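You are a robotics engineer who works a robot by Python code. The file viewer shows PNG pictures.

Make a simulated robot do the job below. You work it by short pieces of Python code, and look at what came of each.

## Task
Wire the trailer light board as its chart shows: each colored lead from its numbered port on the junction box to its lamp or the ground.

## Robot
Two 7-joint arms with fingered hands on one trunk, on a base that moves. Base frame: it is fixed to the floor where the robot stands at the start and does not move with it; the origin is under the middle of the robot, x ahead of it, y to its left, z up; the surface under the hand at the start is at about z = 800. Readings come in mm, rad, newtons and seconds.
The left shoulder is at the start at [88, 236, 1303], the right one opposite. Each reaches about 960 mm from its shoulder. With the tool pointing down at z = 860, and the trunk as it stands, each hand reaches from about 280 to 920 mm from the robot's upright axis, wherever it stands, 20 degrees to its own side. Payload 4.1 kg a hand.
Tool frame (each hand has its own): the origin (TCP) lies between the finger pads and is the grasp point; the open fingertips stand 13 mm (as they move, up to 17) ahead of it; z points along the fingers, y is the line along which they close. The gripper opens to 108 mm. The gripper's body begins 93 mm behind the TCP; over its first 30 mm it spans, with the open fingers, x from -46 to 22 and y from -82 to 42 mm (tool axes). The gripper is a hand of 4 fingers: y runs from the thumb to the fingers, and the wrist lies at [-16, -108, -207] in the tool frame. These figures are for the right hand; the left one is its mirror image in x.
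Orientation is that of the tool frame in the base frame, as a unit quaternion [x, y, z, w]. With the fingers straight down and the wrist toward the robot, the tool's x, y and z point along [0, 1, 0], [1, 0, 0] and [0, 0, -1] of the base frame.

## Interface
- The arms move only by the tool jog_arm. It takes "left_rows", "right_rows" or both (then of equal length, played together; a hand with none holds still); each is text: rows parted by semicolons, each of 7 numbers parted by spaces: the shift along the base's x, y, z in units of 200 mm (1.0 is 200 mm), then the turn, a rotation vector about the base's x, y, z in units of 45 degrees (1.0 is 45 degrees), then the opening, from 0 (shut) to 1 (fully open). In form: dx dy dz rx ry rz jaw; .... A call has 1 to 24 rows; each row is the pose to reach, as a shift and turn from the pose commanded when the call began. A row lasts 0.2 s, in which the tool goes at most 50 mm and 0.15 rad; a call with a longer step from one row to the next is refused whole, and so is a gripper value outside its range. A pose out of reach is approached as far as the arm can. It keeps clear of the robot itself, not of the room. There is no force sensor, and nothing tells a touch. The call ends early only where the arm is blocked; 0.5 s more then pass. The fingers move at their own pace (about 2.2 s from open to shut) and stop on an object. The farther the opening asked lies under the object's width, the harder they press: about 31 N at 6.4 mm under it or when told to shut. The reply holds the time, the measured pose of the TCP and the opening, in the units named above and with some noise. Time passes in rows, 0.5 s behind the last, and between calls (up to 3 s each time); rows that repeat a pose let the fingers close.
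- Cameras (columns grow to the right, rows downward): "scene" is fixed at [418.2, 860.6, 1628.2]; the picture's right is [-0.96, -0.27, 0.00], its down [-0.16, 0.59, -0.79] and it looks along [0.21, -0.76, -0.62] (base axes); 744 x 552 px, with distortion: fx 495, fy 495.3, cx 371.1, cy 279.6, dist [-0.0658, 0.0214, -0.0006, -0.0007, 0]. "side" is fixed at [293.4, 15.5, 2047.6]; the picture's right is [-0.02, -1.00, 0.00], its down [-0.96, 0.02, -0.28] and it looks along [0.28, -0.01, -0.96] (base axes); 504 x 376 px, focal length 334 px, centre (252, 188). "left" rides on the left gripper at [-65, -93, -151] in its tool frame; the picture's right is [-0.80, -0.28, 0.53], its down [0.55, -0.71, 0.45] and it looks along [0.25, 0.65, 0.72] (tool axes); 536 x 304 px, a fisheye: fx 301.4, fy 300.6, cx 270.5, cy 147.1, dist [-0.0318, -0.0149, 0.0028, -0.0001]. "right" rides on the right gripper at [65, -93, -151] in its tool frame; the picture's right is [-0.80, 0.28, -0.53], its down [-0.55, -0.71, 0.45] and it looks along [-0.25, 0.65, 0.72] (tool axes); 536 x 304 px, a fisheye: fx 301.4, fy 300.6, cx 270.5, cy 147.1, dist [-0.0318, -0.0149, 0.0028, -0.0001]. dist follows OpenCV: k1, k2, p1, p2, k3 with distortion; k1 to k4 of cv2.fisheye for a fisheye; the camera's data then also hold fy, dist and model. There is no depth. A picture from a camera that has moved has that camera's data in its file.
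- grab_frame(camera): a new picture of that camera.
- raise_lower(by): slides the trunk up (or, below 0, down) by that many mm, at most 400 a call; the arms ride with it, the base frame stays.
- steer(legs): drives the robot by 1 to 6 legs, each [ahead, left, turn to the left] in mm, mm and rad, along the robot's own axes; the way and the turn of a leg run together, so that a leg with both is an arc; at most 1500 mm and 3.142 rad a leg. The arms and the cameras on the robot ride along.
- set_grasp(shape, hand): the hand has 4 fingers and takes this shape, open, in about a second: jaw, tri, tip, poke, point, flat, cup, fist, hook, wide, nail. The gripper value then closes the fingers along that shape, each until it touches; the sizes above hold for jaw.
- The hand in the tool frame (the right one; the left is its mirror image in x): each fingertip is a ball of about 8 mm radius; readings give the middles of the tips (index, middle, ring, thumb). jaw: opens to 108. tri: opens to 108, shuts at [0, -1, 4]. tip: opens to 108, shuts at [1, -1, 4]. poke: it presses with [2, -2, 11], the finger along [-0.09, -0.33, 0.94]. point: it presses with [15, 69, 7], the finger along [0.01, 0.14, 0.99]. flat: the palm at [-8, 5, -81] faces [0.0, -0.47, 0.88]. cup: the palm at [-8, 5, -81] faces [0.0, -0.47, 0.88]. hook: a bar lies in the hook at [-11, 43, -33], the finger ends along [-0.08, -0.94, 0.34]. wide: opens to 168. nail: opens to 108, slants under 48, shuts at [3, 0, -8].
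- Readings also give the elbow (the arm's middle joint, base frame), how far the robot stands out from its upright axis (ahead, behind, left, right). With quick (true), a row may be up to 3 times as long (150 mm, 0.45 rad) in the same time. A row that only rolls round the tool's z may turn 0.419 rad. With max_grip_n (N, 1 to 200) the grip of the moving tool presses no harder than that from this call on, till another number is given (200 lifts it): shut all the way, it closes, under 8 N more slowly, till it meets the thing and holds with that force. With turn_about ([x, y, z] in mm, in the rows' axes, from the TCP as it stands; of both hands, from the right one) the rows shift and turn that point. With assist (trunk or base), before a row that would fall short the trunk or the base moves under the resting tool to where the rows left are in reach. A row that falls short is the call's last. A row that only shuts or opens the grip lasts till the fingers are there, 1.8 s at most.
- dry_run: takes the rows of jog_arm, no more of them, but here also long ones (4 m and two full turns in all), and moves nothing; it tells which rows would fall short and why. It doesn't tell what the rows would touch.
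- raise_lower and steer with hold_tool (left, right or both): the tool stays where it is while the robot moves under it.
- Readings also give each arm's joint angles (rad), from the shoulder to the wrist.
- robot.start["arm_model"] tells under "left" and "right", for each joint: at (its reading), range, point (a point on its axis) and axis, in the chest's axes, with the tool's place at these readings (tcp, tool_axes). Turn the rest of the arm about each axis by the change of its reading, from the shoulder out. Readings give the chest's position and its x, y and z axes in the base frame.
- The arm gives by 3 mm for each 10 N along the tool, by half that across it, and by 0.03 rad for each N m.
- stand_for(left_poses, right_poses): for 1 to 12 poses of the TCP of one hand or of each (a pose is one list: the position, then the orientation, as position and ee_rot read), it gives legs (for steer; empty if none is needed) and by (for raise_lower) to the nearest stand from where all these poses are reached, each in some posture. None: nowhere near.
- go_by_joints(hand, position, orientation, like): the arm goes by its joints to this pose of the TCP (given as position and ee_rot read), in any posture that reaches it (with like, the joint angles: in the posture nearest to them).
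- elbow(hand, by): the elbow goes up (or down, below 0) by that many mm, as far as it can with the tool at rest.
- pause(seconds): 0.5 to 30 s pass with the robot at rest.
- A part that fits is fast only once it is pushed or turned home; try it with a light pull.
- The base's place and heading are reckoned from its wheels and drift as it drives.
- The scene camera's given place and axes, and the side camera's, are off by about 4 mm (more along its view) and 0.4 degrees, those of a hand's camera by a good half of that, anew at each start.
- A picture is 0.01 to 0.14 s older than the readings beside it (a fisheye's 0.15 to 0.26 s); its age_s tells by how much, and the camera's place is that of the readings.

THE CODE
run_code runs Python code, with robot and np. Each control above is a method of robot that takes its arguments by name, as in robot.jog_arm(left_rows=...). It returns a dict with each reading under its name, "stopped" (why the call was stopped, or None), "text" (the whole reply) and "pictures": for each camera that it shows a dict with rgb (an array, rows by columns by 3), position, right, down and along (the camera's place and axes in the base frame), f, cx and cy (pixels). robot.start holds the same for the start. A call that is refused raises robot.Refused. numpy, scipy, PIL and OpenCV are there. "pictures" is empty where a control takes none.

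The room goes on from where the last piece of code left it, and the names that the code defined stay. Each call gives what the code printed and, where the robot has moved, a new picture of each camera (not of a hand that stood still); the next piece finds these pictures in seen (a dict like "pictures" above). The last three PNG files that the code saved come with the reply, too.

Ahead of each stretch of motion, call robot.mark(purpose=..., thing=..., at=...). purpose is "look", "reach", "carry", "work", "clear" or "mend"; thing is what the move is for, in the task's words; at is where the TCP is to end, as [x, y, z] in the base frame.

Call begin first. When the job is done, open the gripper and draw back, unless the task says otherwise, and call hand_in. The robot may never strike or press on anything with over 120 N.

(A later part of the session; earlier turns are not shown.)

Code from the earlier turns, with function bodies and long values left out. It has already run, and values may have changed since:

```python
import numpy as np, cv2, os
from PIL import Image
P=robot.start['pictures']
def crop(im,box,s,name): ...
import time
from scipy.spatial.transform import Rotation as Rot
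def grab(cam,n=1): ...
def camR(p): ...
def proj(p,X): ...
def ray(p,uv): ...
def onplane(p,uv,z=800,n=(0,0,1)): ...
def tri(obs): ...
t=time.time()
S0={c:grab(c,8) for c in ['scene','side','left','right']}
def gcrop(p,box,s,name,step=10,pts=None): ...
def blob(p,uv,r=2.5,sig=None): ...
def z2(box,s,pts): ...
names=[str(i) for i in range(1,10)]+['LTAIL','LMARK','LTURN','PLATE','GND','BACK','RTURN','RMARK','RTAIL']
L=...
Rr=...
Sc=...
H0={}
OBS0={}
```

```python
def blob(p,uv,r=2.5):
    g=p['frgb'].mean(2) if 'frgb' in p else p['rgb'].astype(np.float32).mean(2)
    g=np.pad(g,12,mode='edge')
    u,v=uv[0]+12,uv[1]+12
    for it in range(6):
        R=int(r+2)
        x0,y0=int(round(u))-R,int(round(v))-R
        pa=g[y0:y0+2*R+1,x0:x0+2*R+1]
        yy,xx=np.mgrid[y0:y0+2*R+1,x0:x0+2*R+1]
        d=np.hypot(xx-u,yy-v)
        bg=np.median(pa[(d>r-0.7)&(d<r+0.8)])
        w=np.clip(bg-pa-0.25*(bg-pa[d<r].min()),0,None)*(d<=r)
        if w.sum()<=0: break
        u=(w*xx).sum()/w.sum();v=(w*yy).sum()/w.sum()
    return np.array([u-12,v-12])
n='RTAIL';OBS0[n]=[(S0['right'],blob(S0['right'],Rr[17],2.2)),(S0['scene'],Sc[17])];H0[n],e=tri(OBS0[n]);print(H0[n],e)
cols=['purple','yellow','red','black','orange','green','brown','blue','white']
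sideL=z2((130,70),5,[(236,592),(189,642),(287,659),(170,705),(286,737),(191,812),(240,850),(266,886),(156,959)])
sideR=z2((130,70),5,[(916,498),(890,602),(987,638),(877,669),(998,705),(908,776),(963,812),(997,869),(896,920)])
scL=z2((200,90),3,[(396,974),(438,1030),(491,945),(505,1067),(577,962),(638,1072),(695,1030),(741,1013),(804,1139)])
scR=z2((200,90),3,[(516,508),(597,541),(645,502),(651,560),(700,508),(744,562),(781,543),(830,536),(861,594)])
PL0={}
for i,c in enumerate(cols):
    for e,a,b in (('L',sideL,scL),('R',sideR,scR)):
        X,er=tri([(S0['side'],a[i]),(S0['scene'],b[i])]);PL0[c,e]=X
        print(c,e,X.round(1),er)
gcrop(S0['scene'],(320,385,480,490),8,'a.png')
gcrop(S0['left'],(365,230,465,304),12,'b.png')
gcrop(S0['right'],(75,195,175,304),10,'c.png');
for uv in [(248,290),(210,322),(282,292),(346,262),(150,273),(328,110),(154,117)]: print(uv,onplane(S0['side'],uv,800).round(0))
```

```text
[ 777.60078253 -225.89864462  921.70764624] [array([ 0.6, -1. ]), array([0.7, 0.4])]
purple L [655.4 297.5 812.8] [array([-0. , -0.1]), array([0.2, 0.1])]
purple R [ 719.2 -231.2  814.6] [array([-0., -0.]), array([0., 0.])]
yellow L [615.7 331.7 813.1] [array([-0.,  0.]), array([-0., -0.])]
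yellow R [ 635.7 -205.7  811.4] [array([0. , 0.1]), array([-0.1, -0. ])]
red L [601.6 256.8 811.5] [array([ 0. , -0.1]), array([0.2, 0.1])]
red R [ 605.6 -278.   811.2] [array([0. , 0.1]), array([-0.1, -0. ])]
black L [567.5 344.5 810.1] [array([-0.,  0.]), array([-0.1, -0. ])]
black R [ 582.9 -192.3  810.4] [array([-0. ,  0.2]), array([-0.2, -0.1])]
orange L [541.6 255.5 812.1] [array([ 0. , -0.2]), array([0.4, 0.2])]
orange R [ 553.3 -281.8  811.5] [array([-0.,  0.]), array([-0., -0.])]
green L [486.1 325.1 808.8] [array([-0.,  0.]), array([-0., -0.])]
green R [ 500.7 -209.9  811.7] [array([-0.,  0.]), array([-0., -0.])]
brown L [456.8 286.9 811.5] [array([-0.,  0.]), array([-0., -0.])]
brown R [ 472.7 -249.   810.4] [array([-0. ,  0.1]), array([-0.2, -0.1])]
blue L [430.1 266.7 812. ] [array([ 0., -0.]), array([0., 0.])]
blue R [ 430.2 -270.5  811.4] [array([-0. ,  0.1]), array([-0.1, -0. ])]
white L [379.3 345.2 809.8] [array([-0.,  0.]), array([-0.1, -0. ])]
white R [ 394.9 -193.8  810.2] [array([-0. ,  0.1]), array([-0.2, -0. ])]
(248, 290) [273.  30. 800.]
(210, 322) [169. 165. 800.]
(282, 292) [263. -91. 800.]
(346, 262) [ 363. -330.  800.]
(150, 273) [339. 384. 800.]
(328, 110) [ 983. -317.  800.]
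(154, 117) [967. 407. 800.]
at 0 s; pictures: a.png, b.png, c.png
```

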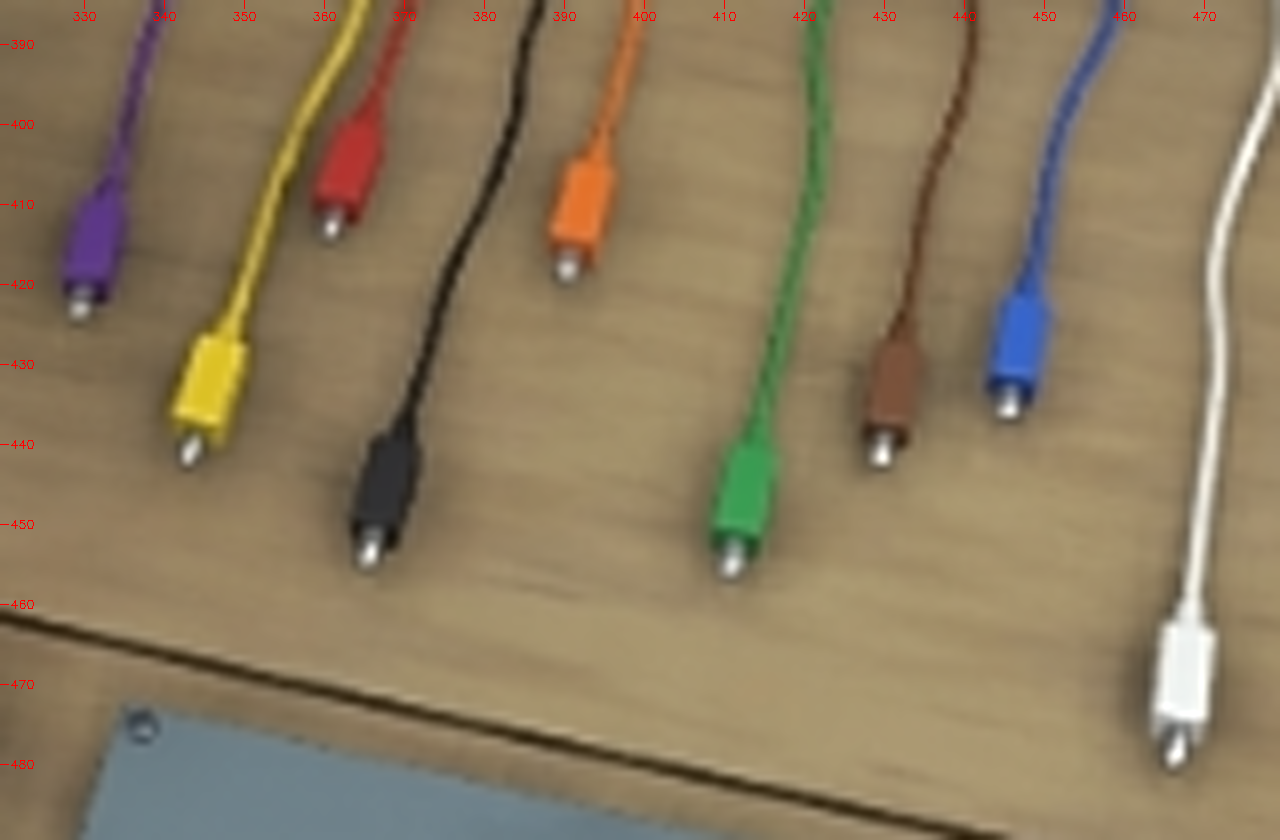

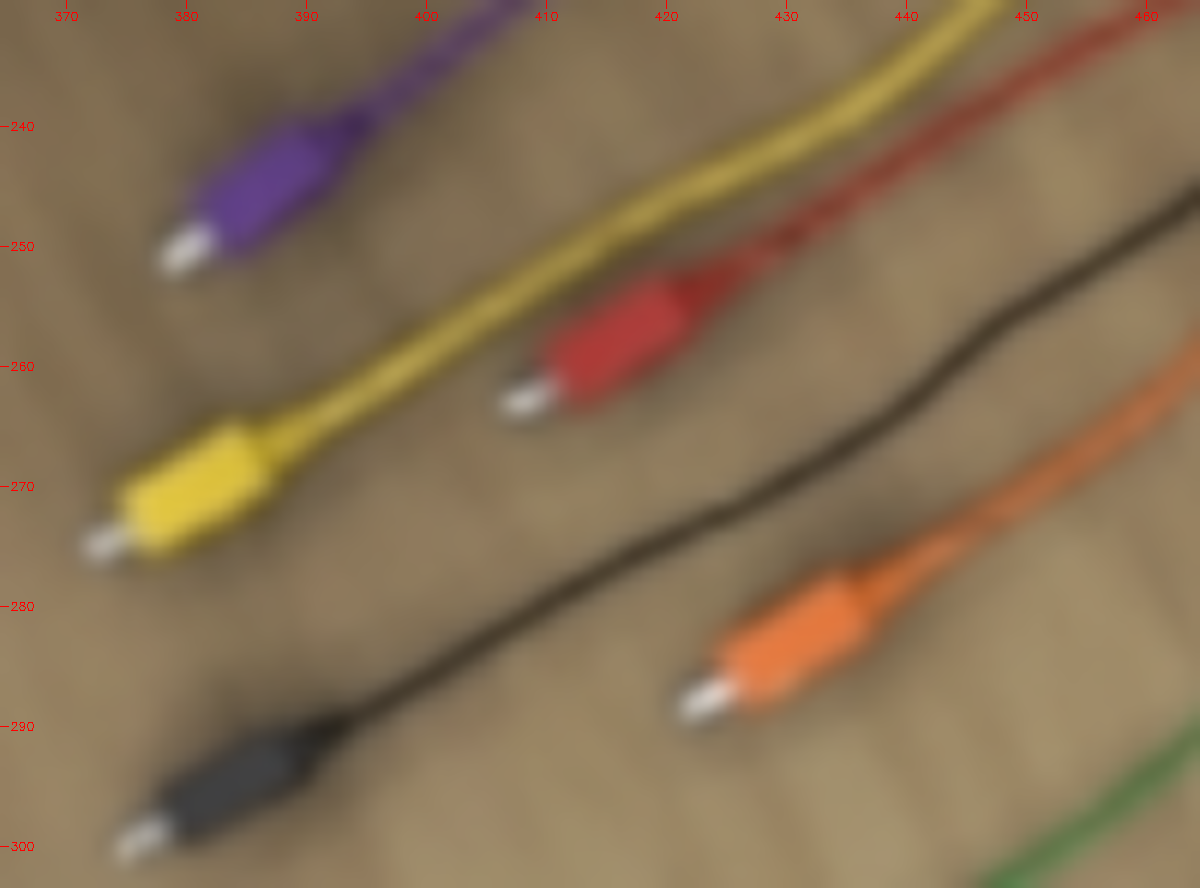

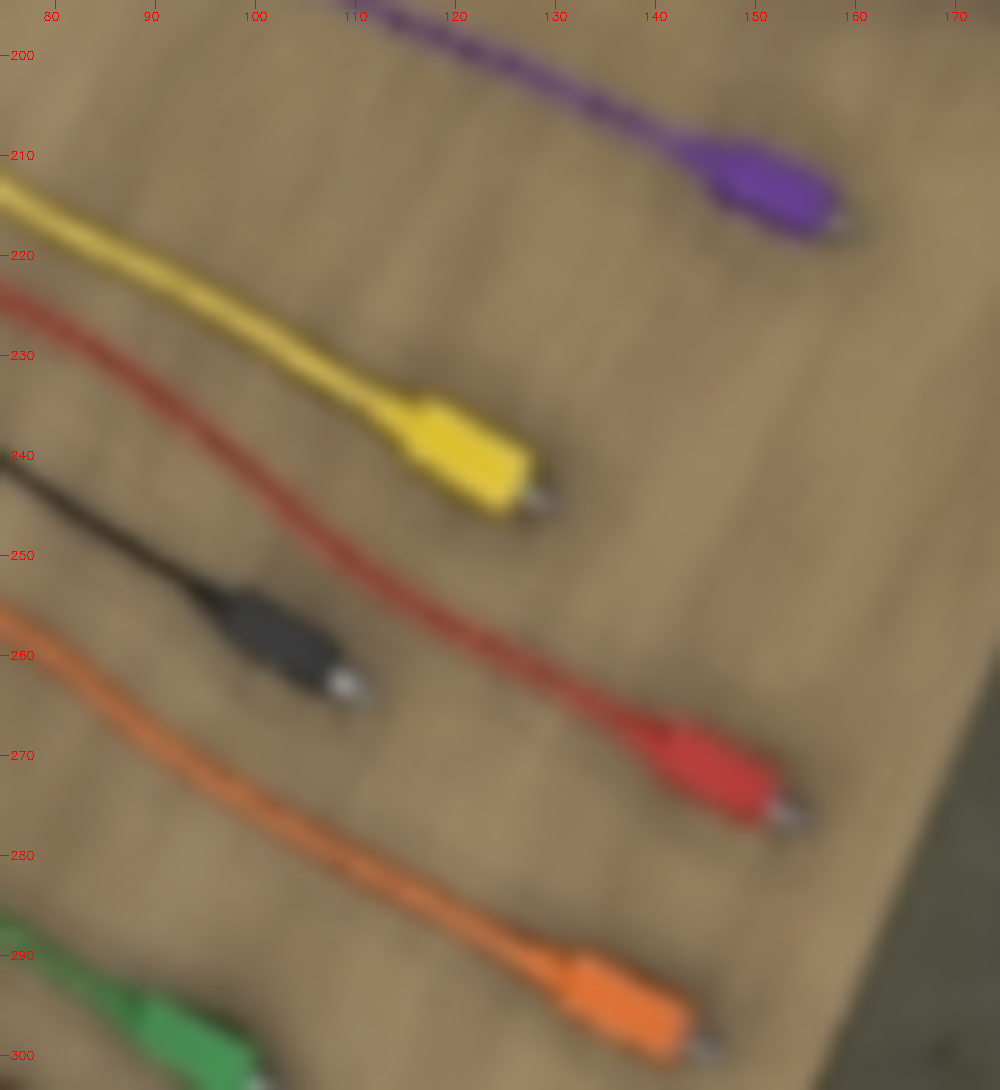

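```python
AM=robot.start['arm_model']
def fk(h,q,chest=None,full=False):
    m=AM[h];R=np.eye(3);t=np.zeros(3);pts=[];axs=[]
    for i in range(7):
        a=np.array(m['axis'][i]);a=a/np.linalg.norm(a);p=np.array(m['point'][i])
        pts.append(R@p+t);axs.append(R@a)
        Ri=Rot.from_rotvec(a*(q[i]-m['at'][i])).as_matrix()
        t=R@(p-Ri@p)+t;R=R@Ri
    X=R@np.array(m['tcp'])+t;T=R@np.array(m['tool_axes']).T
    if chest is None: chest=CH
    c,A=chest
    if full: return c+A@X,A@T,np.array([c+A@p for p in pts]),np.array([A@a for a in axs])
    return c+A@X,A@T
CH=(np.array(robot.start['chest position']),np.array(robot.start['chest axes']).T)
for h in ('left','right'): print(fk(h,robot.start[h+'_joint angles'],full=True))
def ik(h,X,T,q0,chest=None,w=0.002,it=60):
    rg=np.array(AM[h]['range']);q=np.array(q0,float)
    for k in range(it):
        x,t,pts,axs=fk(h,q,chest,True)
        e=np.r_[(X-x)/300,Rot.from_matrix(T@t.T).as_rotvec()]
        if np.linalg.norm(e)<1e-4:break
        J=np.vstack([np.cross(axs,x-pts).T/300,axs.T])
        dq=J.T@np.linalg.solve(J@J.T+w*np.eye(6),e)
        dq*=min(1,0.4/np.abs(dq).max())
        q=np.clip(q+dq,rg[:,0]+.03,rg[:,1]-.03)
    return q,np.linalg.norm(e)
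def toolR(d,side,tilt):
    # d: horizontal pin direction; side=+1: tool y = Z x d (to the left of the pin), -1: to the right; tilt from vertical toward the pin
    d=np.array(d,float);d/=np.linalg.norm(d);Z=np.array([0,0,1.])
    y=side*np.cross(Z,d);z=np.sin(tilt)*d-np.cos(tilt)*Z
    return np.c_[np.cross(y,z),y,z]
rng=np.random.default_rng(0)
def best(h,X,T,chest=None,n=12):
    rg=np.array(AM[h]['range']);out=[]
    for i in range(n):
        q0=robot.start[h+'_joint angles'] if i==0 else rng.uniform(rg[:,0],rg[:,1])
        q,e=ik(h,np.array(X,float),T,q0,chest)
        if e<2e-3: out.append((min((q-rg[:,0]).min(),(rg[:,1]-q).min()),q))
    out.sort(key=lambda a:-a[0]);return out
for dz in (0,-150):
  ch=(CH[0]+[0,0,dz],CH[1])
  for nm,h,X,d,side in [('R outer pick','right',(720,-230,808),(0,-1,0),1),('R outer pick','right',(395,-194,808),(0,-1,0),1),('R outer port1','right',(745,167,840),(1,0,0),1),('R outer tail','right',(760,-226,915),(1,0,0),1),
     ('R inner pick','right',(655,297,808),(0,1,0),-1),('R inner pick','right',(380,345,808),(0,1,0),-1),('R inner port1','right',(745,167,840),(1,0,0),-1),('R inner port9','right',(745,-71,840),(1,0,0),-1)]:
    for tilt in (0.5,0.8):
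        o=best(h,X,toolR(d,side,tilt),ch,6)
        print(dz,nm,X,tilt,[(round(a,2),b.round(1)) for a,b in o[:1]])
```

```text
(array([ 604.55356097,  314.53775188, 1247.44609419]), array([[ 8.41880521e-04,  1.00002714e+00,  2.43937293e-03],
       [ 9.99999554e-01, -8.38871142e-04, -5.24993858e-04],
       [-5.24275018e-04,  2.43985303e-03, -1.00002736e+00]]), array([[  69.4024    ,  165.10006   , 1293.02385   ],
       [  87.6317101 ,  235.80516907, 1302.53056601],
       [ 141.43582793,  337.18950506, 1297.82477598],
       [ 292.69565018,  560.65643159, 1299.21133821],
       [ 361.94144993,  486.4503428 , 1342.26848566],
       [ 495.84265216,  330.95689796, 1454.10102714],
       [ 529.05641469,  330.90390498, 1410.25879189]]), array([[ 1.76001858e-05, -9.55339644e-01, -2.95512389e-01],
       [ 5.40285276e-01, -2.48701819e-01,  8.03899332e-01],
       [-4.68140758e-01, -8.82678165e-01,  4.15615219e-02],
       [ 3.34235139e-01, -2.20358836e-01, -9.16375484e-01],
       [-4.00448746e-01,  8.46944378e-01, -3.49757463e-01],
       [-6.75892470e-01, -5.30788685e-01, -5.11316463e-01],
       [-6.03789179e-01,  9.63468601e-04,  7.97153501e-01]]))
(array([ 604.26074883, -272.34794755, 1254.63145934]), array([[ 4.24382596e-05,  1.00002861e+00,  2.29451435e-03],
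       [ 1.00000017e+00, -4.03077017e-05,  1.31149880e-04],
       [ 1.34644670e-04,  2.29435923e-03, -1.00002853e+00]]), array([[  69.402     , -166.19995   , 1292.95698   ],
       [  89.34801897, -235.90198106, 1305.57367701],
       [ 153.53233785, -331.11422767, 1305.89371007],
       [ 325.86512872, -538.14956225, 1322.64993215],
       [ 406.84924151, -488.24265375, 1378.323281  ],
       [ 495.58125585, -288.55454818, 1461.32756388],
       [ 528.78426941, -288.57984814, 1417.47716283]]), array([[-1.83995238e-05, -9.55345736e-01,  2.95492693e-01],
       [-3.97531834e-01, -2.71225043e-01, -8.76595879e-01],
       [ 5.58841359e-01, -8.29271348e-01,  3.16217750e-03],
       [-4.20601030e-01, -2.80157592e-01,  8.62914448e-01],
       [ 5.51993970e-01,  6.75823830e-01,  4.88440176e-01],
       [-5.39653167e-01,  7.36093495e-01, -4.08592519e-01],
       [ 6.03705933e-01,  3.99618917e-05, -7.97217129e-01]]))
0 R outer pick (720, -230, 808) 0.5 [(np.float64(0.03), array([ 0.9,  0.6, -1.1,  1.2, -2.8,  1.3, -2.3]))]
0 R outer pick (720, -230, 808) 0.8 [(np.float64(0.35), array([ 1.3,  0.4, -1.8,  1. , -2.5,  1.3, -2.1]))]
0 R outer pick (395, -194, 808) 0.5 [(np.float64(0.32), array([ 1.4,  0.4, -2.1,  2.1, -2.5,  1.7, -1. ]))]
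0 R outer pick (395, -194, 808) 0.8 [(np.float64(0.1), array([ 1.3,  0.3, -2.1,  1.9, -2.4,  1.9, -1.2]))]
0 R outer port1 (745, 167, 840) 0.5 [(np.float64(0.4), array([ 1.2,  0. , -1.4,  0.4, -1.2,  0.5,  1.6]))]
0 R outer port1 (745, 167, 840) 0.8 [(np.float64(0.43), array([ 0.9,  0. , -0.8,  0.7, -2.2,  0.4,  1.8]))]
0 R outer tail (760, -226, 915) 0.5 [(np.float64(0.97), array([ 0.9,  0.8, -1. ,  1. , -1.2,  0.8,  1.3]))]
0 R outer tail (760, -226, 915) 0.8 [(np.float64(0.03), array([ 1.6,  0.7, -2.5,  1.2, -1.8, -0.6,  2.9]))]
0 R inner pick (655, 297, 808) 0.5 [(np.float64(0.21), array([ 1.3, -0.2, -2.2,  0.8,  0.6, -0.5,  2.5]))]
0 R inner pick (655, 297, 808) 0.8 [(np.float64(0.27), array([ 1. , -0.1, -1. ,  0.6, -2.6,  0.3, -1.8]))]
0 R inner pick (380, 345, 808) 0.5 [(np.float64(0.03), array([ 1.2, -0.3, -1.7,  1.3, -2.8,  1.2, -0.8]))]
0 R inner pick (380, 345, 808) 0.8 []
0 R inner port1 (745, 167, 840) 0.5 []
0 R inner port1 (745, 167, 840) 0.8 []
0 R inner port9 (745, -71, 840) 0.5 [(np.float64(0.27), array([ 0.8, -0.1, -0.2,  1. ,  2.5,  1.6, -1. ]))]
0 R inner port9 (745, -71, 840) 0.8 [(np.float64(0.34), array([ 1.3,  0.2, -1.7,  0.9, -2.5,  1.5,  0. ]))]
-150 R outer pick (720, -230, 808) 0.5 [(np.float64(0.21), array([ 1.1,  0.7, -1. ,  1.5, -2.7,  1.5, -2.4]))]
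-150 R outer pick (720, -230, 808) 0.8 [(np.float64(0.28), array([ 0.8,  0.4, -0.9,  1.4, -0.1, -1.7,  0.6]))]
-150 R outer pick (395, -194, 808) 0.5 [(np.float64(0.03), array([ 1.4,  0.7, -1.7,  2.4, -2.4,  2. , -1.3]))]
-150 R outer pick (395, -194, 808) 0.8 [(np.float64(0.12), array([-0. ,  0. , -0.8,  2.2, -1.1, -1.9,  0. ]))]
-150 R outer port1 (745, 167, 840) 0.5 [(np.float64(0.35), array([ 1.7,  0.2, -2.2,  1.1,  0.1,  0.1,  1.3]))]
-150 R outer port1 (745, 167, 840) 0.8 [(np.float64(0.59), array([ 1.6,  0.3, -2. ,  1.3,  0.1, -0.3,  0.9]))]
-150 R outer tail (760, -226, 915) 0.5 [(np.float64(0.98), array([ 1. ,  0.9, -0.8,  1.2, -1.4,  1. ,  1.6]))]
-150 R outer tail (760, -226, 915) 0.8 [(np.float64(0.75), array([ 0.7,  0.7, -0.4,  1.8,  1.1, -1.1, -1.2]))]
-150 R inner pick (655, 297, 808) 0.5 [(np.float64(0.2), array([ 1.2, -0. , -0.9,  1. , -2.7,  1. , -1.8]))]
-150 R inner pick (655, 297, 808) 0.8 [(np.float64(0.36), array([ 1.4,  0.1, -1.5,  1.1, -2.5,  0.5, -1.1]))]
-150 R inner pick (380, 345, 808) 0.5 [(np.float64(0.24), array([ 1.5, -0.2, -1.5,  1.5, -2.5,  1.3, -0.8]))]
-150 R inner pick (380, 345, 808) 0.8 [(np.float64(0.3), array([ 0.8, -0.1, -1.5,  1.7, -0.2, -1.3,  2.2]))]
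-150 R inner port1 (745, 167, 840) 0.5 []
-150 R inner port1 (745, 167, 840) 0.8 []
-150 R inner port9 (745, -71, 840) 0.5 [(np.float64(0.54), array([ 1.7,  0.3, -1.9,  1. , -1.8,  1.5, -0.3]))]
-150 R inner port9 (745, -71, 840) 0.8 [(np.float64(0.03), array([ 0.7, -0.4, -0.1,  1.2, -1.1, -1.5,  2.2]))]
at 0 s; pictures: none, as the robot has not moved
```

```python
robot.mark(purpose="reach",thing="purple lead's plugs",at=[655,297,808])
r=robot.set_grasp(shape='tip',hand='left')
r=robot.set_grasp(shape='tip',hand='right')
print(r['text'])
for i in range(4):
    p=robot.grab_frame(camera='left'); print(p['text'],p['pictures']['left']['position'],p['pictures']['left']['along'],p['taken'])
```

```text
clock: 1.8
left_position: [609.7, 314.9, 1245.1]
left_ee_rot: [0.707, 0.707, 0.0, 0.0]
left_width: 103.8
left_shape: tip
left_fingertips: [[-1.5, 59.7, 3.7], [10.2, -4.1, -51.8], [26.2, -8.3, -59.0], [6.6, -60.6, 1.4]]
left_joint angles: [1.002, 1.279, -0.527, 2.18, 1.203, -1.607, 1.011]
left_elbow: [293.6, 561.7, 1300.4]
right_position: [610.7, -271.8, 1252.8]
right_ee_rot: [0.707, 0.707, -0.001, 0.0]
right_width: 99.8
right_shape: tip
right_fingertips: [[1.9, 61.1, 2.9], [-9.2, -4.3, -45.8], [-27.6, -7.5, -56.6], [-7.1, -61.3, 3.1]]
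right_joint angles: [1.164, 1.215, -0.539, 1.822, -1.909, 1.627, -2.398]
right_elbow: [330.7, -534.9, 1324.6]
trunk travel left (down, up): [-800.0, 140.0]
robot x, y, heading: [0.7, -3.5, 0.002]
stands out: [681.0, 289.0, 639.0, 619.0]
chest position: [4.5, -0.4, 1292.7]
chest axes: [[1.0, 0.0, -0.0039], [0.0, 1.0, -0.0001], [0.0039, 0.0001, 1.0]]
taken [ 519.5  249.5 1395.4] [ 0.648   0.2491 -0.7197] 
taken [ 519.6  249.5 1395.4] [ 0.648   0.2491 -0.7197] 
taken [ 519.5  249.5 1395.4] [ 0.648   0.2491 -0.7197] 
taken [ 519.5  249.5 1395.3] [ 0.648   0.2491 -0.7197]
at 3 s; pictures: scene, right, left, side
```

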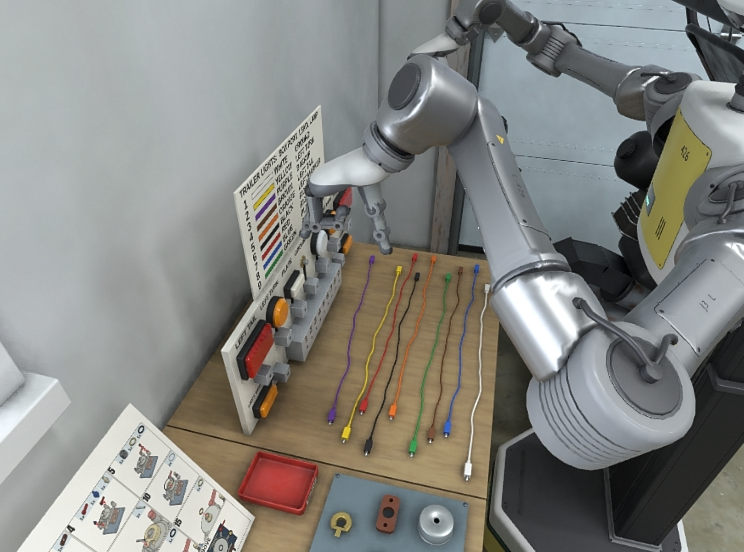

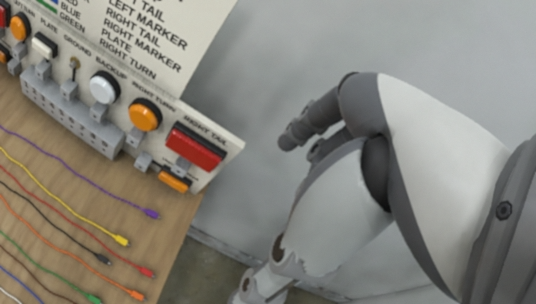

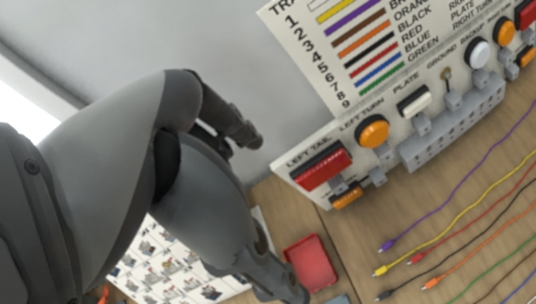

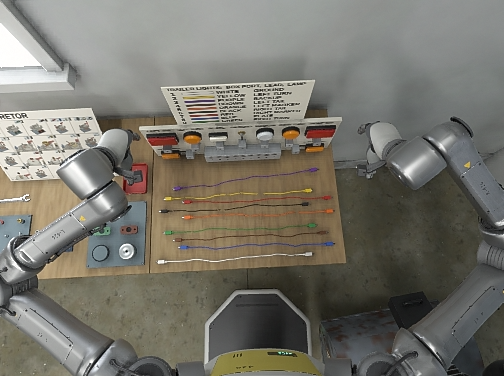

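```python
print(S0['left']['position'],S0['right']['position'],seen['right']['position'])
def ikopt(h,X,T,q0,chest):
    # continuous IK with null-space drift away from limits
    rg=np.array(AM[h]['range']);mid=rg.mean(1);hw=(rg[:,1]-rg[:,0])/2
    q,e=ik(h,X,T,q0,chest)
    for k in range(6):
        x,t,pts,axs=fk(h,q,chest,True)
        J=np.vstack([np.cross(axs,x-pts).T/300,axs.T]);N=np.eye(7)-np.linalg.pinv(J)@J
        g=-((q-mid)/hw)**5/hw
        q,e=ik(h,X,T,q+np.clip(N@g*0.3,-.05,.05),chest)
    return q,e
from scipy.spatial.transform import Slerp
def follow(h,q,X1,T1,chest,n=8):
    X0,T0=fk(h,q,chest);s=Slerp([0,1],Rot.from_matrix([T0,T1]));emax=0
    for u in np.linspace(0,1,n+1)[1:]:
        q,e=ikopt(h,X0+(np.array(X1)-X0)*u,s(u).as_matrix(),q,chest);emax=max(emax,e)
    return q,emax
th=np.radians(35)
for dz in (-100,-200):
    ch=(CH[0]+[0,0,dz],CH[1]);q=np.array(robot.start['left_joint angles'])
    for nm,X,d in [('purple',(719,-231,812),(.2,-1,0)),('p3',(745,107,842),(1,0,0)),('red',(605,-278,812),(0,-1,0)),('p9',(750,-71,842),(1,0,0)),('blue',(430,-270,812),(0,-1,0)),('p8',(750,-41,842),(1,0,0)),('white',(395,-194,812),(0,-1,0)),('p1',(745,167,842),(1,0,0))]:
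        q,e=follow('left',q,X,toolR(d,1,th),ch)
        print(dz,nm,q.round(2),round(e,4),fk('left',q,ch,True)[2][3].round())
gcrop(S0['side'],(150,240,504,376),3,'a.png',20);
```

```text
[ 519.8  251.2 1397. ] [ 516.5 -205.1 1403.5] [ 517.  -205.2 1403.8]
-100 purple [ 1.02  0.02 -1.21  1.08  0.23 -0.88  1.93] 0.0001 [399. 159. 991.]
-100 p3 [ 0.75  0.01 -0.62  1.2  -0.41 -1.79  2.39] 0.0001 [348. 190. 924.]
-100 red [ 0.84 -0.03 -1.16  1.35  0.12 -1.01  1.74] 0.0001 [357. 160. 939.]
-100 p9 [ 1.1  -0.28 -0.87  0.59 -0.09 -1.71  2.73] 0.0001 [ 373.   51. 1022.]
-100 blue [ 0.6  -0.01 -1.36  1.77 -0.14 -1.34  1.88] 0.0001 [288. 184. 877.]
-100 p8 [ 1.   -0.25 -0.7   0.72 -0.31 -1.73  2.62] 0.0001 [365.  72. 993.]
-100 white [ 0.36  0.09 -1.29  2.01 -0.25 -1.38  1.68] 0.0001 [214. 237. 835.]
-100 p1 [ 0.64 -0.04 -0.37  1.26 -0.62 -1.68  2.18] 0.0001 [321. 186. 900.]
-200 purple [ 1.16  0.11 -1.2   1.29  0.38 -1.06  1.94] 0.0001 [434. 180. 946.]
-200 p3 [ 0.84 -0.01 -0.51  1.32 -0.45 -1.95  2.22] 0.0001 [372. 177. 851.]
-200 red [ 0.94 -0.01 -1.05  1.52  0.23 -1.23  1.69] 0.0001 [383. 157. 870.]
-200 p9 [ 1.17 -0.22 -0.77  0.82 -0.12 -1.92  2.6 ] 0.0001 [393.  65. 943.]
-200 blue [ 0.75 -0.04 -1.27  1.94 -0.   -1.58  1.86] 0.0001 [330. 160. 813.]
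-200 p8 [ 1.07 -0.23 -0.6   0.9  -0.35 -1.91  2.47] 0.0001 [382.  74. 916.]
-200 white [ 0.46 -0.02 -1.2   2.18 -0.17 -1.68  1.59] 0.0001 [246. 190. 753.]
-200 p1 [ 0.75 -0.09 -0.24  1.38 -0.69 -1.81  1.98] 0.0001 [347. 162. 829.]
at 3 s; pictures: a.png
```

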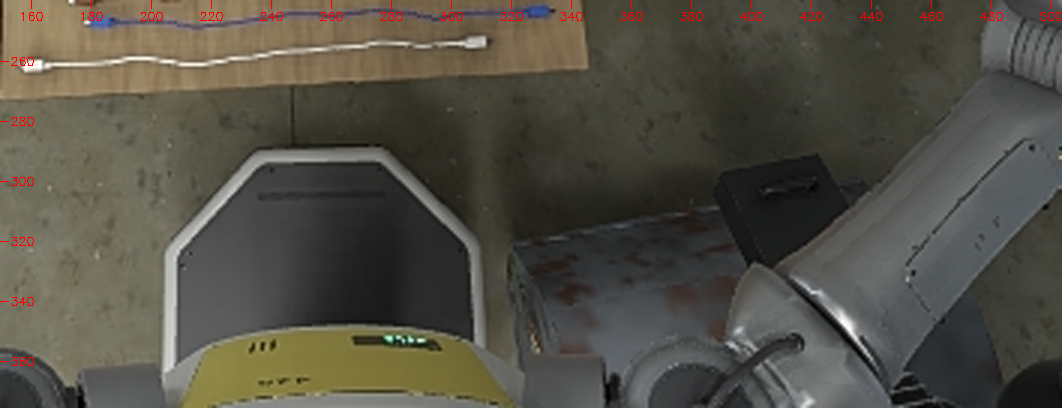

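```python
ST={'r':r}
CMD={}
def qR(q): return Rot.from_quat(q).as_matrix()
CMD['left']=[np.array([609.5,315.0,1245.0]),qR([0.70711,0.70711,0,0]),1.0]
CMD['right']=[np.array([610.5,-271.7,1252.7]),qR([0.70711,0.70711,0,0]),1.0]
def row(h,X,T,g):
    X0,T0,_=CMD[h]
    d=(np.array(X)-X0)/200;w=Rot.from_matrix(T@T0.T).as_rotvec()/(np.pi/4)
    return ' '.join('%.5f'%v for v in list(d)+list(w)+[g])
def dry(h,poses):
    r=robot.dry_run(**{h+'_rows':';'.join(row(h,X,T,CMD[h][2]) for X,T in poses)});return r
poses=[((719,-231,900),toolR((.2,-1,0),1,th)),((719,-231,812),toolR((.2,-1,0),1,th)),((700,107,870),toolR((1,0,0),1,th)),((750,107,842),toolR((1,0,0),1,th)),((750,-71,842),toolR((1,0,0),1,th)),((430,-270,812),toolR((0,-1,0),1,th)),((395,-194,812),toolR((0,-1,0),1,th)),((750,167,842),toolR((1,0,0),1,th))]
print(dry('left',poses)['text'])
print(robot.stand_for(left_poses=[list(map(float,X))+list(map(float,Rot.from_matrix(T).as_quat())) for X,T in poses]))
for dz in (0,-50,-100):
  ch=(CH[0]+[0,0,dz],CH[1])
  for nm,X,d in [('purple',(719,-231,812),(.2,-1,0)),('p9',(750,-71,842),(1,0,0)),('p3',(750,107,842),(1,0,0)),('white',(395,-194,812),(0,-1,0))]:
    o=best('left',X,toolR(d,1,th),ch,30)
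    o=[(round(float(fk('left',q,ch,True)[2][3][2])),round(float(m),2),q.round(1).tolist()) for m,q in o if q[5]<0]
    o.sort();print(dz,nm,o[:1],o[-1:])
```

```text
left hand would fall short: row 5 (row 5: the arm would meet the robot's body; short by 28.0 mm and 0.0 rad; another posture of the arm reaches the last pose; with assist the robot looks for a place from which the rows are in reach)
left fingertips at the last pose, as now bent (base frame): [[752.0, 227.0, 841.0], [712.0, 163.0, 879.0], [693.0, 159.0, 876.0], [745.0, 106.0, 838.0]]
{'stopped': None, 'text': 'legs: [[0.0, 0.0, -0.524]]\nby: -100.0', 'legs': [[0.0, 0.0, -0.524]], 'by': -100.0, 'pictures': {}}
0 purple [(1047, 0.07, [0.8, -0.3, -0.6, 0.6, -0.3, -0.6, 1.5])] [(1168, 0.03, [1.4, -0.1, -2.3, 0.8, 0.4, -0.4, 3.0])]
0 p9 [] []
0 p3 [(1008, 0.28, [0.7, -0.1, -0.5, 0.9, -0.6, -1.5, 2.5])] [(1214, 0.12, [1.4, 0.3, -2.1, 1.2, 1.0, -1.4, -2.9])]
0 white [(911, 0.38, [0.0, -0.0, -1.1, 1.7, -0.4, -1.0, 1.4])] [(1209, 0.03, [1.5, -0.0, -2.4, 1.8, 0.0, -1.2, -3.0])]
-50 purple [(988, 0.14, [0.8, -0.3, -0.7, 0.8, -0.1, -0.8, 1.5])] [(1201, 0.03, [1.6, -0.1, -2.5, 1.0, 0.4, -0.4, -2.9])]
-50 p9 [(1080, 0.09, [1.2, -0.3, -1.2, 0.4, 0.2, -1.5, 2.9])] [(1087, 0.07, [1.2, -0.2, -1.4, 0.5, 0.5, -1.6, 2.9])]
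-50 p3 [(975, 0.29, [0.8, 0.1, -0.7, 1.1, -0.3, -1.7, 2.5])] [(1168, 0.03, [1.3, 0.4, -1.9, 1.4, 0.8, -1.6, -3.0])]
-50 white [(863, 0.34, [0.0, -0.1, -1.1, 1.9, -0.4, -1.2, 1.3])] [(1211, 0.06, [1.6, 0.0, -2.3, 2.0, 0.1, -1.2, -2.9])]
-100 purple [(940, 0.03, [0.8, -0.4, -0.4, 1.0, -0.2, -0.9, 1.3])] [(1207, 0.03, [1.7, -0.1, -2.5, 1.1, 0.4, -0.4, -2.9])]
-100 p9 [(1020, 0.06, [1.1, -0.3, -0.7, 0.5, -0.3, -1.7, 2.7])] [(1059, 0.03, [1.3, -0.1, -1.4, 0.8, 0.5, -1.7, 3.0])]
-100 p3 [(920, 0.29, [0.7, -0.1, -0.5, 1.1, -0.6, -1.7, 2.3])] [(1156, 0.03, [1.4, 0.4, -1.8, 1.5, 0.9, -1.6, -3.0])]
-100 white [(824, 0.19, [-0.1, -0.2, -1.0, 2.0, -0.4, -1.3, 1.1])] [(1287, 0.09, [2.0, -0.2, -2.5, 2.1, 0.1, -1.1, -2.4])]
at 5 s; pictures: scene, side
```

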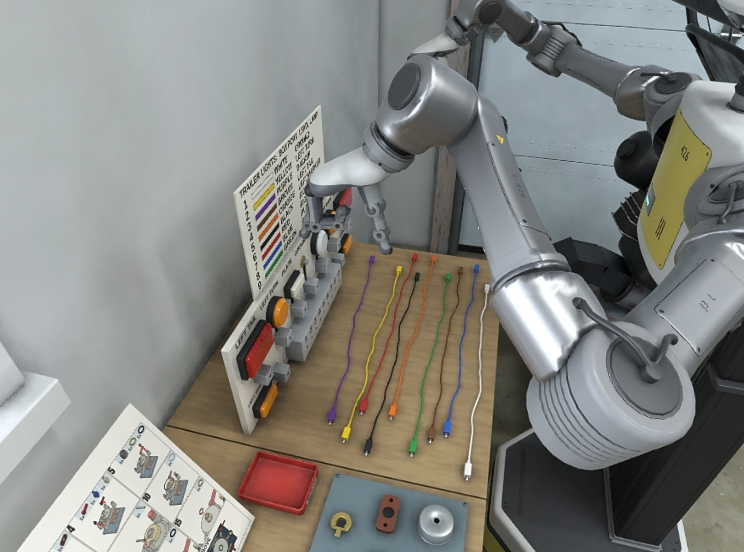

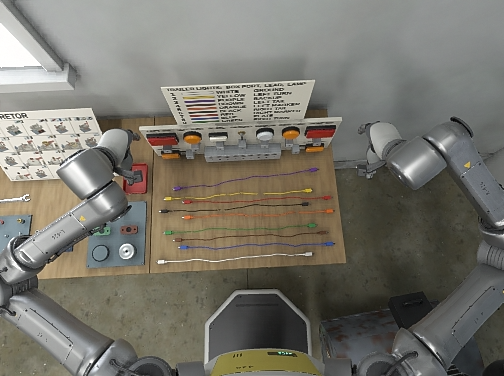

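```python
gcrop(S0['scene'],(470,200,744,552),3,'a.png',20)
for a,b in [((236,290),(494,449)),((205,322),(490,522))]:
    print(tri([(S0['side'],np.array(a)),(S0['scene'],np.array(b))]))
for z in (0,250,400):
    print(z,[onplane(S0['side'],uv,z).round()[:2].tolist() for uv in [(236,289),(278,288),(310,320),(311,352),(205,322),(319,322),(322,352),(388,308),(389,296)]])
```

```text
(array([287.47323861,  84.42062546, 511.41618832]), [array([ 0.4, -4.4]), array([7.2, 2.2])])
(array([210.57004334, 230.18417638, 426.50915756]), [array([  0.7, -18.3]), array([32.6,  6.7])])
0 [[266.0, 110.0], [267.0, -137.0], [87.0, -312.0], [-80.0, -306.0], [90.0, 289.0], [75.0, -363.0], [-82.0, -368.0], [142.0, -768.0], [207.0, -783.0]]
250 [[270.0, 99.0], [270.0, -118.0], [112.0, -272.0], [-35.0, -267.0], [114.0, 256.0], [102.0, -317.0], [-36.0, -321.0], [160.0, -673.0], [218.0, -685.0]]
400 [[272.0, 92.0], [272.0, -107.0], [127.0, -248.0], [-7.0, -243.0], [129.0, 236.0], [118.0, -289.0], [-8.0, -293.0], [171.0, -615.0], [224.0, -627.0]]
at 5 s; pictures: a.png
```

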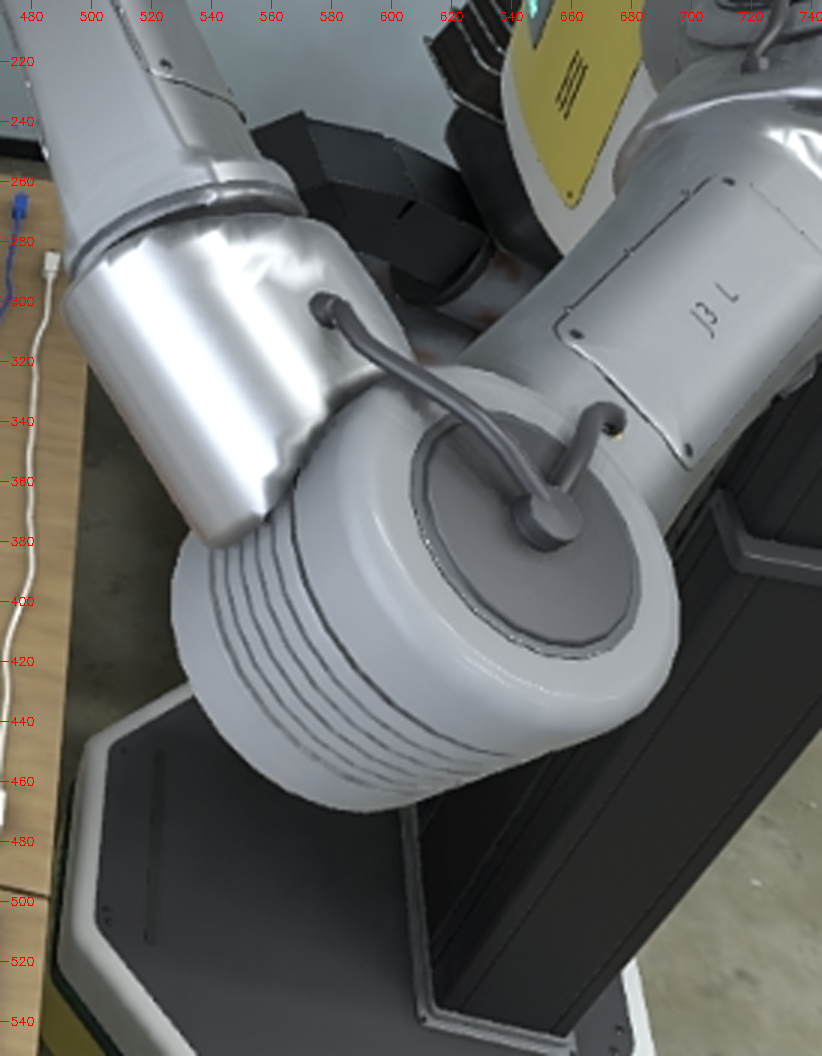

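```python
for nm,a,b in [('chartTL',(161,87),(234,192)),('chartTR',(315,80),(320,105)),('boardTL',(139,128),(222,351)),('hood',(424,292),(570,237)),('round',(495,368),(635,158))]:
    print(nm,tri([(S0['side'],np.array(a)),(S0['scene'],np.array(b))]))
Rz=lambda a:Rot.from_rotvec([0,0,a]).as_matrix()
ch=(np.array([14,37,1292.7]),Rz(-.5)@CH[1]);q=np.array(robot.start['left_joint angles'])
for nm,X,d in [('purple',(719,-231,812),(.2,-1,0)),('p3',(745,107,842),(1,0,0)),('red',(605,-278,812),(0,-1,0)),('p9',(750,-71,842),(1,0,0)),('blue',(430,-270,812),(0,-1,0)),('p8',(750,-41,842),(1,0,0)),('white',(395,-194,812),(0,-1,0)),('p1',(745,167,842),(1,0,0))]:
    q,e=follow('left',q,X,toolR(d,1,th),ch)
    print(nm,q.round(2),round(e,4),fk('left',q,ch,True)[2][3].round())
```

```text
chartTL (array([ 809.82481267,  249.67008739, 1258.78501272]), [array([-0.1, -0.5]), array([0.7, 0.4])])
chartTR (array([ 820.05923263, -166.73735957, 1260.21842602]), [array([-0. , -0.1]), array([0.1, 0.1])])
boardTL (array([ 803.37960562,  381.40006162, 1034.67086831]), [array([-0.2, -0.8]), array([1.5, 0.7])])
hood (array([ 202.21777809, -601.65635853,  765.51746293]), [array([-1.4, 14.1]), array([-15.2,  -5.1])])
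round (array([  41.30968913, -645.88937572, 1027.81587189]), [array([0.3, 5.9]), array([-5.4, -0.7])])
purple [ 0.59  0.36 -0.9   1.29 -0.1  -0.94  2.05] 0.0001 [ 440.  179. 1002.]
p3 [ 0.31  0.07 -0.06  1.41 -0.77 -1.65  2.32] 0.0001 [326. 156. 939.]
red [ 0.39  0.15 -0.73  1.45 -0.23 -0.97  1.69] 0.0001 [347. 154. 948.]
p9 [ 0.62 -0.09 -0.16  0.95 -0.78 -1.7   2.59] 0.0001 [367.  41. 997.]
blue [ 0.15  0.09 -0.98  1.71 -0.51 -1.18  1.84] 0.0001 [255. 185. 916.]
p8 [ 0.56 -0.08 -0.12  1.04 -0.82 -1.69  2.53] 0.0001 [357.  57. 983.]
white [-0.06  0.18 -0.97  1.91 -0.59 -1.15  1.77] 0.0001 [201. 255. 911.]
p1 [ 0.25  0.06  0.07  1.5  -0.79 -1.56  2.2 ] 0.0001 [308. 173. 930.]
at 5 s; pictures: none, as the robot has not moved
```

```python
robot.mark(purpose="reach",thing="purple lead's plug",at=[719,-231,812])
r=robot.steer(legs=[[0,40,-0.5]])
print(r['text'])
```

```text
clock: 7.6
left_position: [695.5, 17.3, 1245.3]
left_ee_rot: [0.863, 0.506, 0.0, -0.001]
left_width: 103.8
left_shape: tip
left_fingertips: [[-1.5, 59.7, 3.7], [10.2, -4.1, -51.8], [26.2, -8.3, -59.0], [6.6, -60.6, 1.4]]
left_joint angles: [1.002, 1.281, -0.527, 2.182, 1.204, -1.609, 1.011]
left_elbow: [542.3, 386.2, 1298.4]
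right_position: [409.8, -492.9, 1253.6]
right_ee_rot: [0.862, 0.507, 0.0, -0.001]
right_width: 99.7
right_shape: tip
right_fingertips: [[1.9, 61.1, 2.9], [-10.1, -4.2, -50.8], [-27.3, -7.1, -60.4], [-7.1, -61.3, 3.1]]
right_joint angles: [1.162, 1.216, -0.539, 1.824, -1.908, 1.627, -2.398]
right_elbow: [31.2, -590.2, 1325.5]
trunk travel left (down, up): [-800.0, 140.0]
robot x, y, heading: [9.9, 42.4, -0.506]
stands out: [680.0, 289.0, 639.0, 619.0]
chest position: [14.3, 37.5, 1294.3]
chest axes: [[0.8732, -0.4874, -0.0037], [0.4874, 0.8732, -0.0004], [0.0034, -0.0015, 1.0]]
at 8 s; pictures: scene, right, left, side
```

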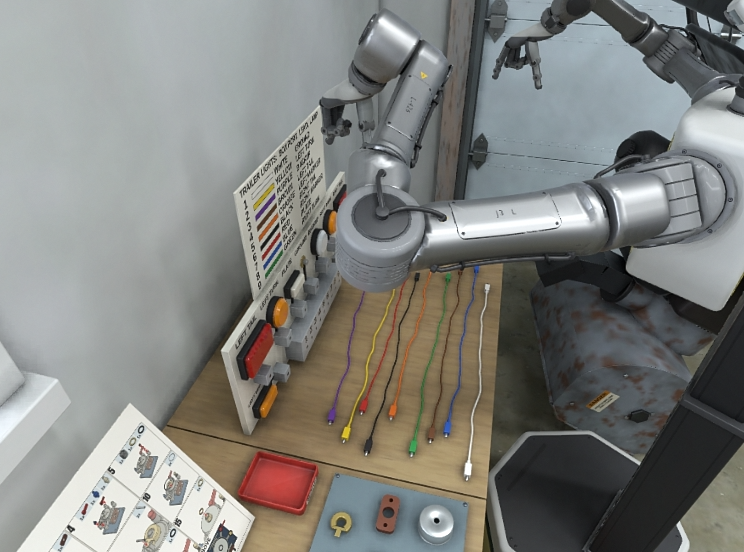

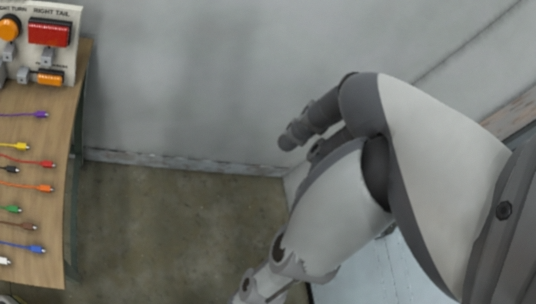

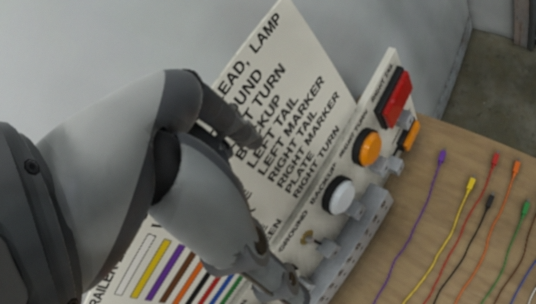

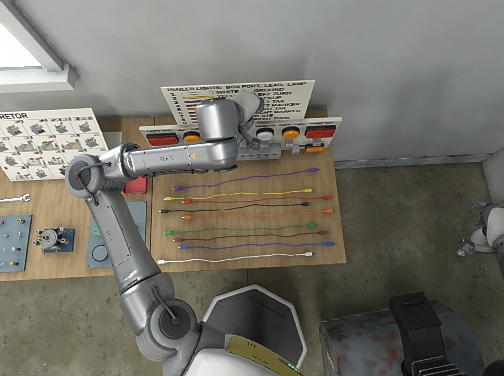

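```python
from scipy.interpolate import PchipInterpolator
LOG=[];VIEWS=[]
def sync(r,hs=('left','right')):
    for h in hs: CMD[h][0]=np.array(r[h+'_position'],float);CMD[h][1]=qR(r[h+'_ee_rot'])
sync(r);ST['r']=r
def plan(h,wps,vmax=42,wmax=0.13,ease=True,minrows=1):
    # wps: list of (X,T,g); smooth path through them
    X0,T0,g0=CMD[h]
    Xs=[X0];Ts=[T0];gs=[g0]
    for X,T,g in wps:
        Xs.append(Xs[-1] if X is None else np.array(X,float));Ts.append(Ts[-1] if T is None else T);gs.append(gs[-1] if g is None else g)
    c=[0]
    for i in range(1,len(Xs)):
        c.append(c[-1]+max(np.linalg.norm(Xs[i]-Xs[i-1])/vmax,Rot.from_matrix(Ts[i]@Ts[i-1].T).magnitude()/wmax,1e-3))
    c=np.array(c);fx=PchipInterpolator(c,np.array(Xs));sl=Slerp(c,Rot.from_matrix(Ts))
    n=max(minrows,int(np.ceil(c[-1]))+(1 if ease and c[-1]>1.5 else 0))
    while True:
        w=np.ones(n)
        if ease and n>=3: w[0]=w[-1]=0.5
        u=np.minimum(np.cumsum(w)/w.sum()*c[-1],c[-1])
        out=[(fx(t),sl(t).as_matrix(),float(np.interp(t,c,gs))) for t in u]
        pr=[(X0,T0,g0)]+out
        if all(np.linalg.norm(b[0]-a[0])<=49 and Rot.from_matrix(b[1]@a[1].T).magnitude()<=0.148 for a,b in zip(pr,pr[1:])): return out
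        n+=1
def play(pl,**kw):
    # pl: dict hand -> list of poses
    n=max(len(v) for v in pl.values())
    pl={h:v+[v[-1]]*(n-len(v)) for h,v in pl.items()}
    for s in range(0,n,24):
        a={h+'_rows':';'.join(row(h,*p) for p in v[s:s+24]) for h,v in pl.items()}
        r=robot.jog_arm(**a,**kw);ST['r']=r
        for h,v in pl.items():
            p=v[s:s+24][-1];CMD[h]=[np.array(p[0]),p[1],p[2]]
        LOG.append((r,{h:list(CMD[h]) for h in CMD}))
        if r['stopped']:
            print('STOPPED',r['stopped']);sync(r,list(pl));break
    for h in pl:
        e=np.array(r[h+'_position'])-CMD[h][0];er=Rot.from_matrix(qR(r[h+'_ee_rot'])@CMD[h][1].T).as_rotvec()
        print(h,'t',r['clock'],'at',r[h+'_position'],'err',e.round(1),er.round(3),'w',r[h+'_width'],'elbow',r[h+'_elbow'],'q',r[h+'_joint angles'],'chest z',r['chest position'][2])
    return r
def move(h,wps,kw={},**k): return play({h:plan(h,wps,**k)},**kw)
def view(cam,tag,n=4):
    p=grab(cam,n);p['tag']=tag;p['cam']=cam;p['state']=ST['r'];p['cmd']={h:list(CMD[h]) for h in CMD};VIEWS.append(p);return p
V1=view('left','afterturn');V1r=view('right','afterturn')
for c in ['purple']:
    print(onplane(S0['side'],z2((130,70),5,[(943,494)])[0],806),onplane(S0['side'],z2((130,70),5,[(890,503)])[0],806))
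dP=np.array([0.2,-1,0]);TP=toolR(dP,1,th)
pl=plan('left',[((665,-70,1130),None,0.6),((675,-150,960),TP,0.25)])
pl=plan('left',[((675,-150,960),TP,0.25)])
print(len(pl),robot.dry_run(left_rows=';'.join(row('left',*p) for p in pl))['text'])
r=play({'left':pl})
V2=view('left','approach1')
print(r['left_fingertips'])
```

```text
[ 724.87250957 -254.4258004   806.        ] [ 718.3197376  -212.18388193  806.        ]
9 every row is in reach
left fingertips at the last pose, as now bent (base frame): [[734.0, -141.0, 958.0], [663.0, -113.0, 997.0], [656.0, -96.0, 994.0], [614.0, -157.0, 955.0]]
left t 14.7 at [674.1, -150.2, 962.9] err [-0.9 -0.2  2.9] [ 0.004 -0.002 -0.002] w 25.8 elbow [471.2, 279.7, 1036.4] q [0.532, 0.653, -0.817, 1.979, 0.079, -1.379, 1.983] chest z 1293.1
[[-0.7, 17.8, 4.4], [9.3, -4.1, -51.4], [26.4, -7.1, -59.1], [1.3, -20.5, 2.7]]
at 16 s; pictures: scene, left, side
```

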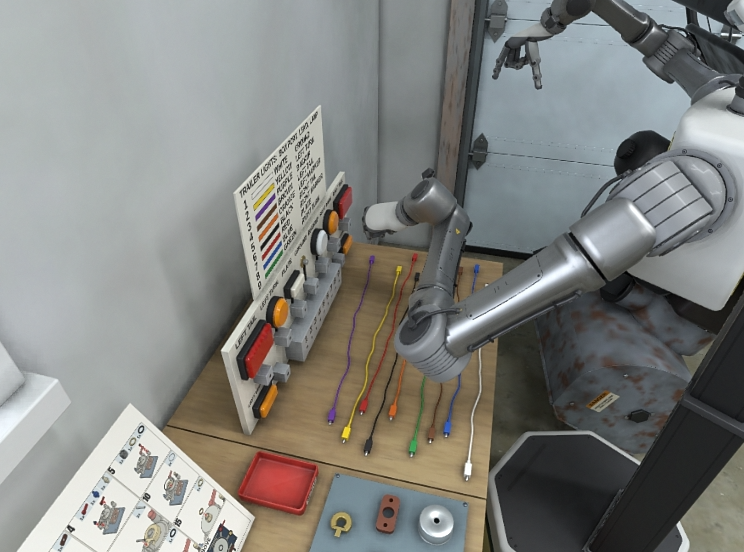

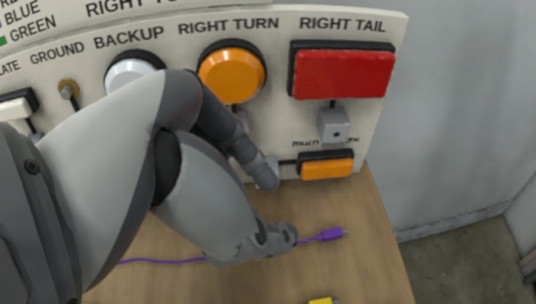

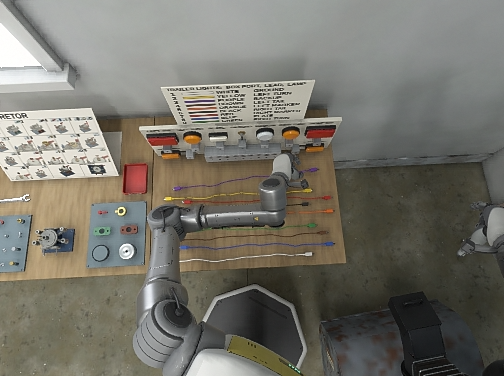

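```python
def camintool(p,h):
    s=p['state'];X=np.array(s[h+'_position']);T=qR(s[h+'_ee_rot'])
    return T.T@(p['position']-X),camR(p)@T
for p in (V1,V2):
    a,b=camintool(p,'left');print(a.round(1),b.round(4).tolist(),p['position'])
print(seen['left']['position'])
gcrop(V2,(220,150,380,270),8,'a.png')
gcrop(V1,(370,130,536,230),8,'b.png')
print(onplane(V2,(331,234),808),onplane(V1,(442,157),808))
print(tri([(V2,np.array((331,234))),(V1,np.array((442,157)))]))
```

```text
[ -63.9  -90.9 -150.9] [[-0.7987, -0.2818, 0.5317], [0.5474, -0.7071, 0.4476], [0.2498, 0.6486, 0.719]] [ 585.1    5.7 1396.3]
[ -65.2  -92.  -149.2] [[-0.7976, -0.2817, 0.5334], [0.5487, -0.7062, 0.4474], [0.2506, 0.6495, 0.7179]] [ 577.3  -137.1  1122.35]
[ 577.3 -137.1 1122.3]
[ 724.97467802 -226.93747948  808.        ] [ 726.69971389 -227.70647628  808.        ]
(array([ 727.43635425, -228.81275721,  803.58695279]), [array([ 0.4, -0.3]), array([0. , 0.3])])
at 16 s; pictures: a.png, b.png
```

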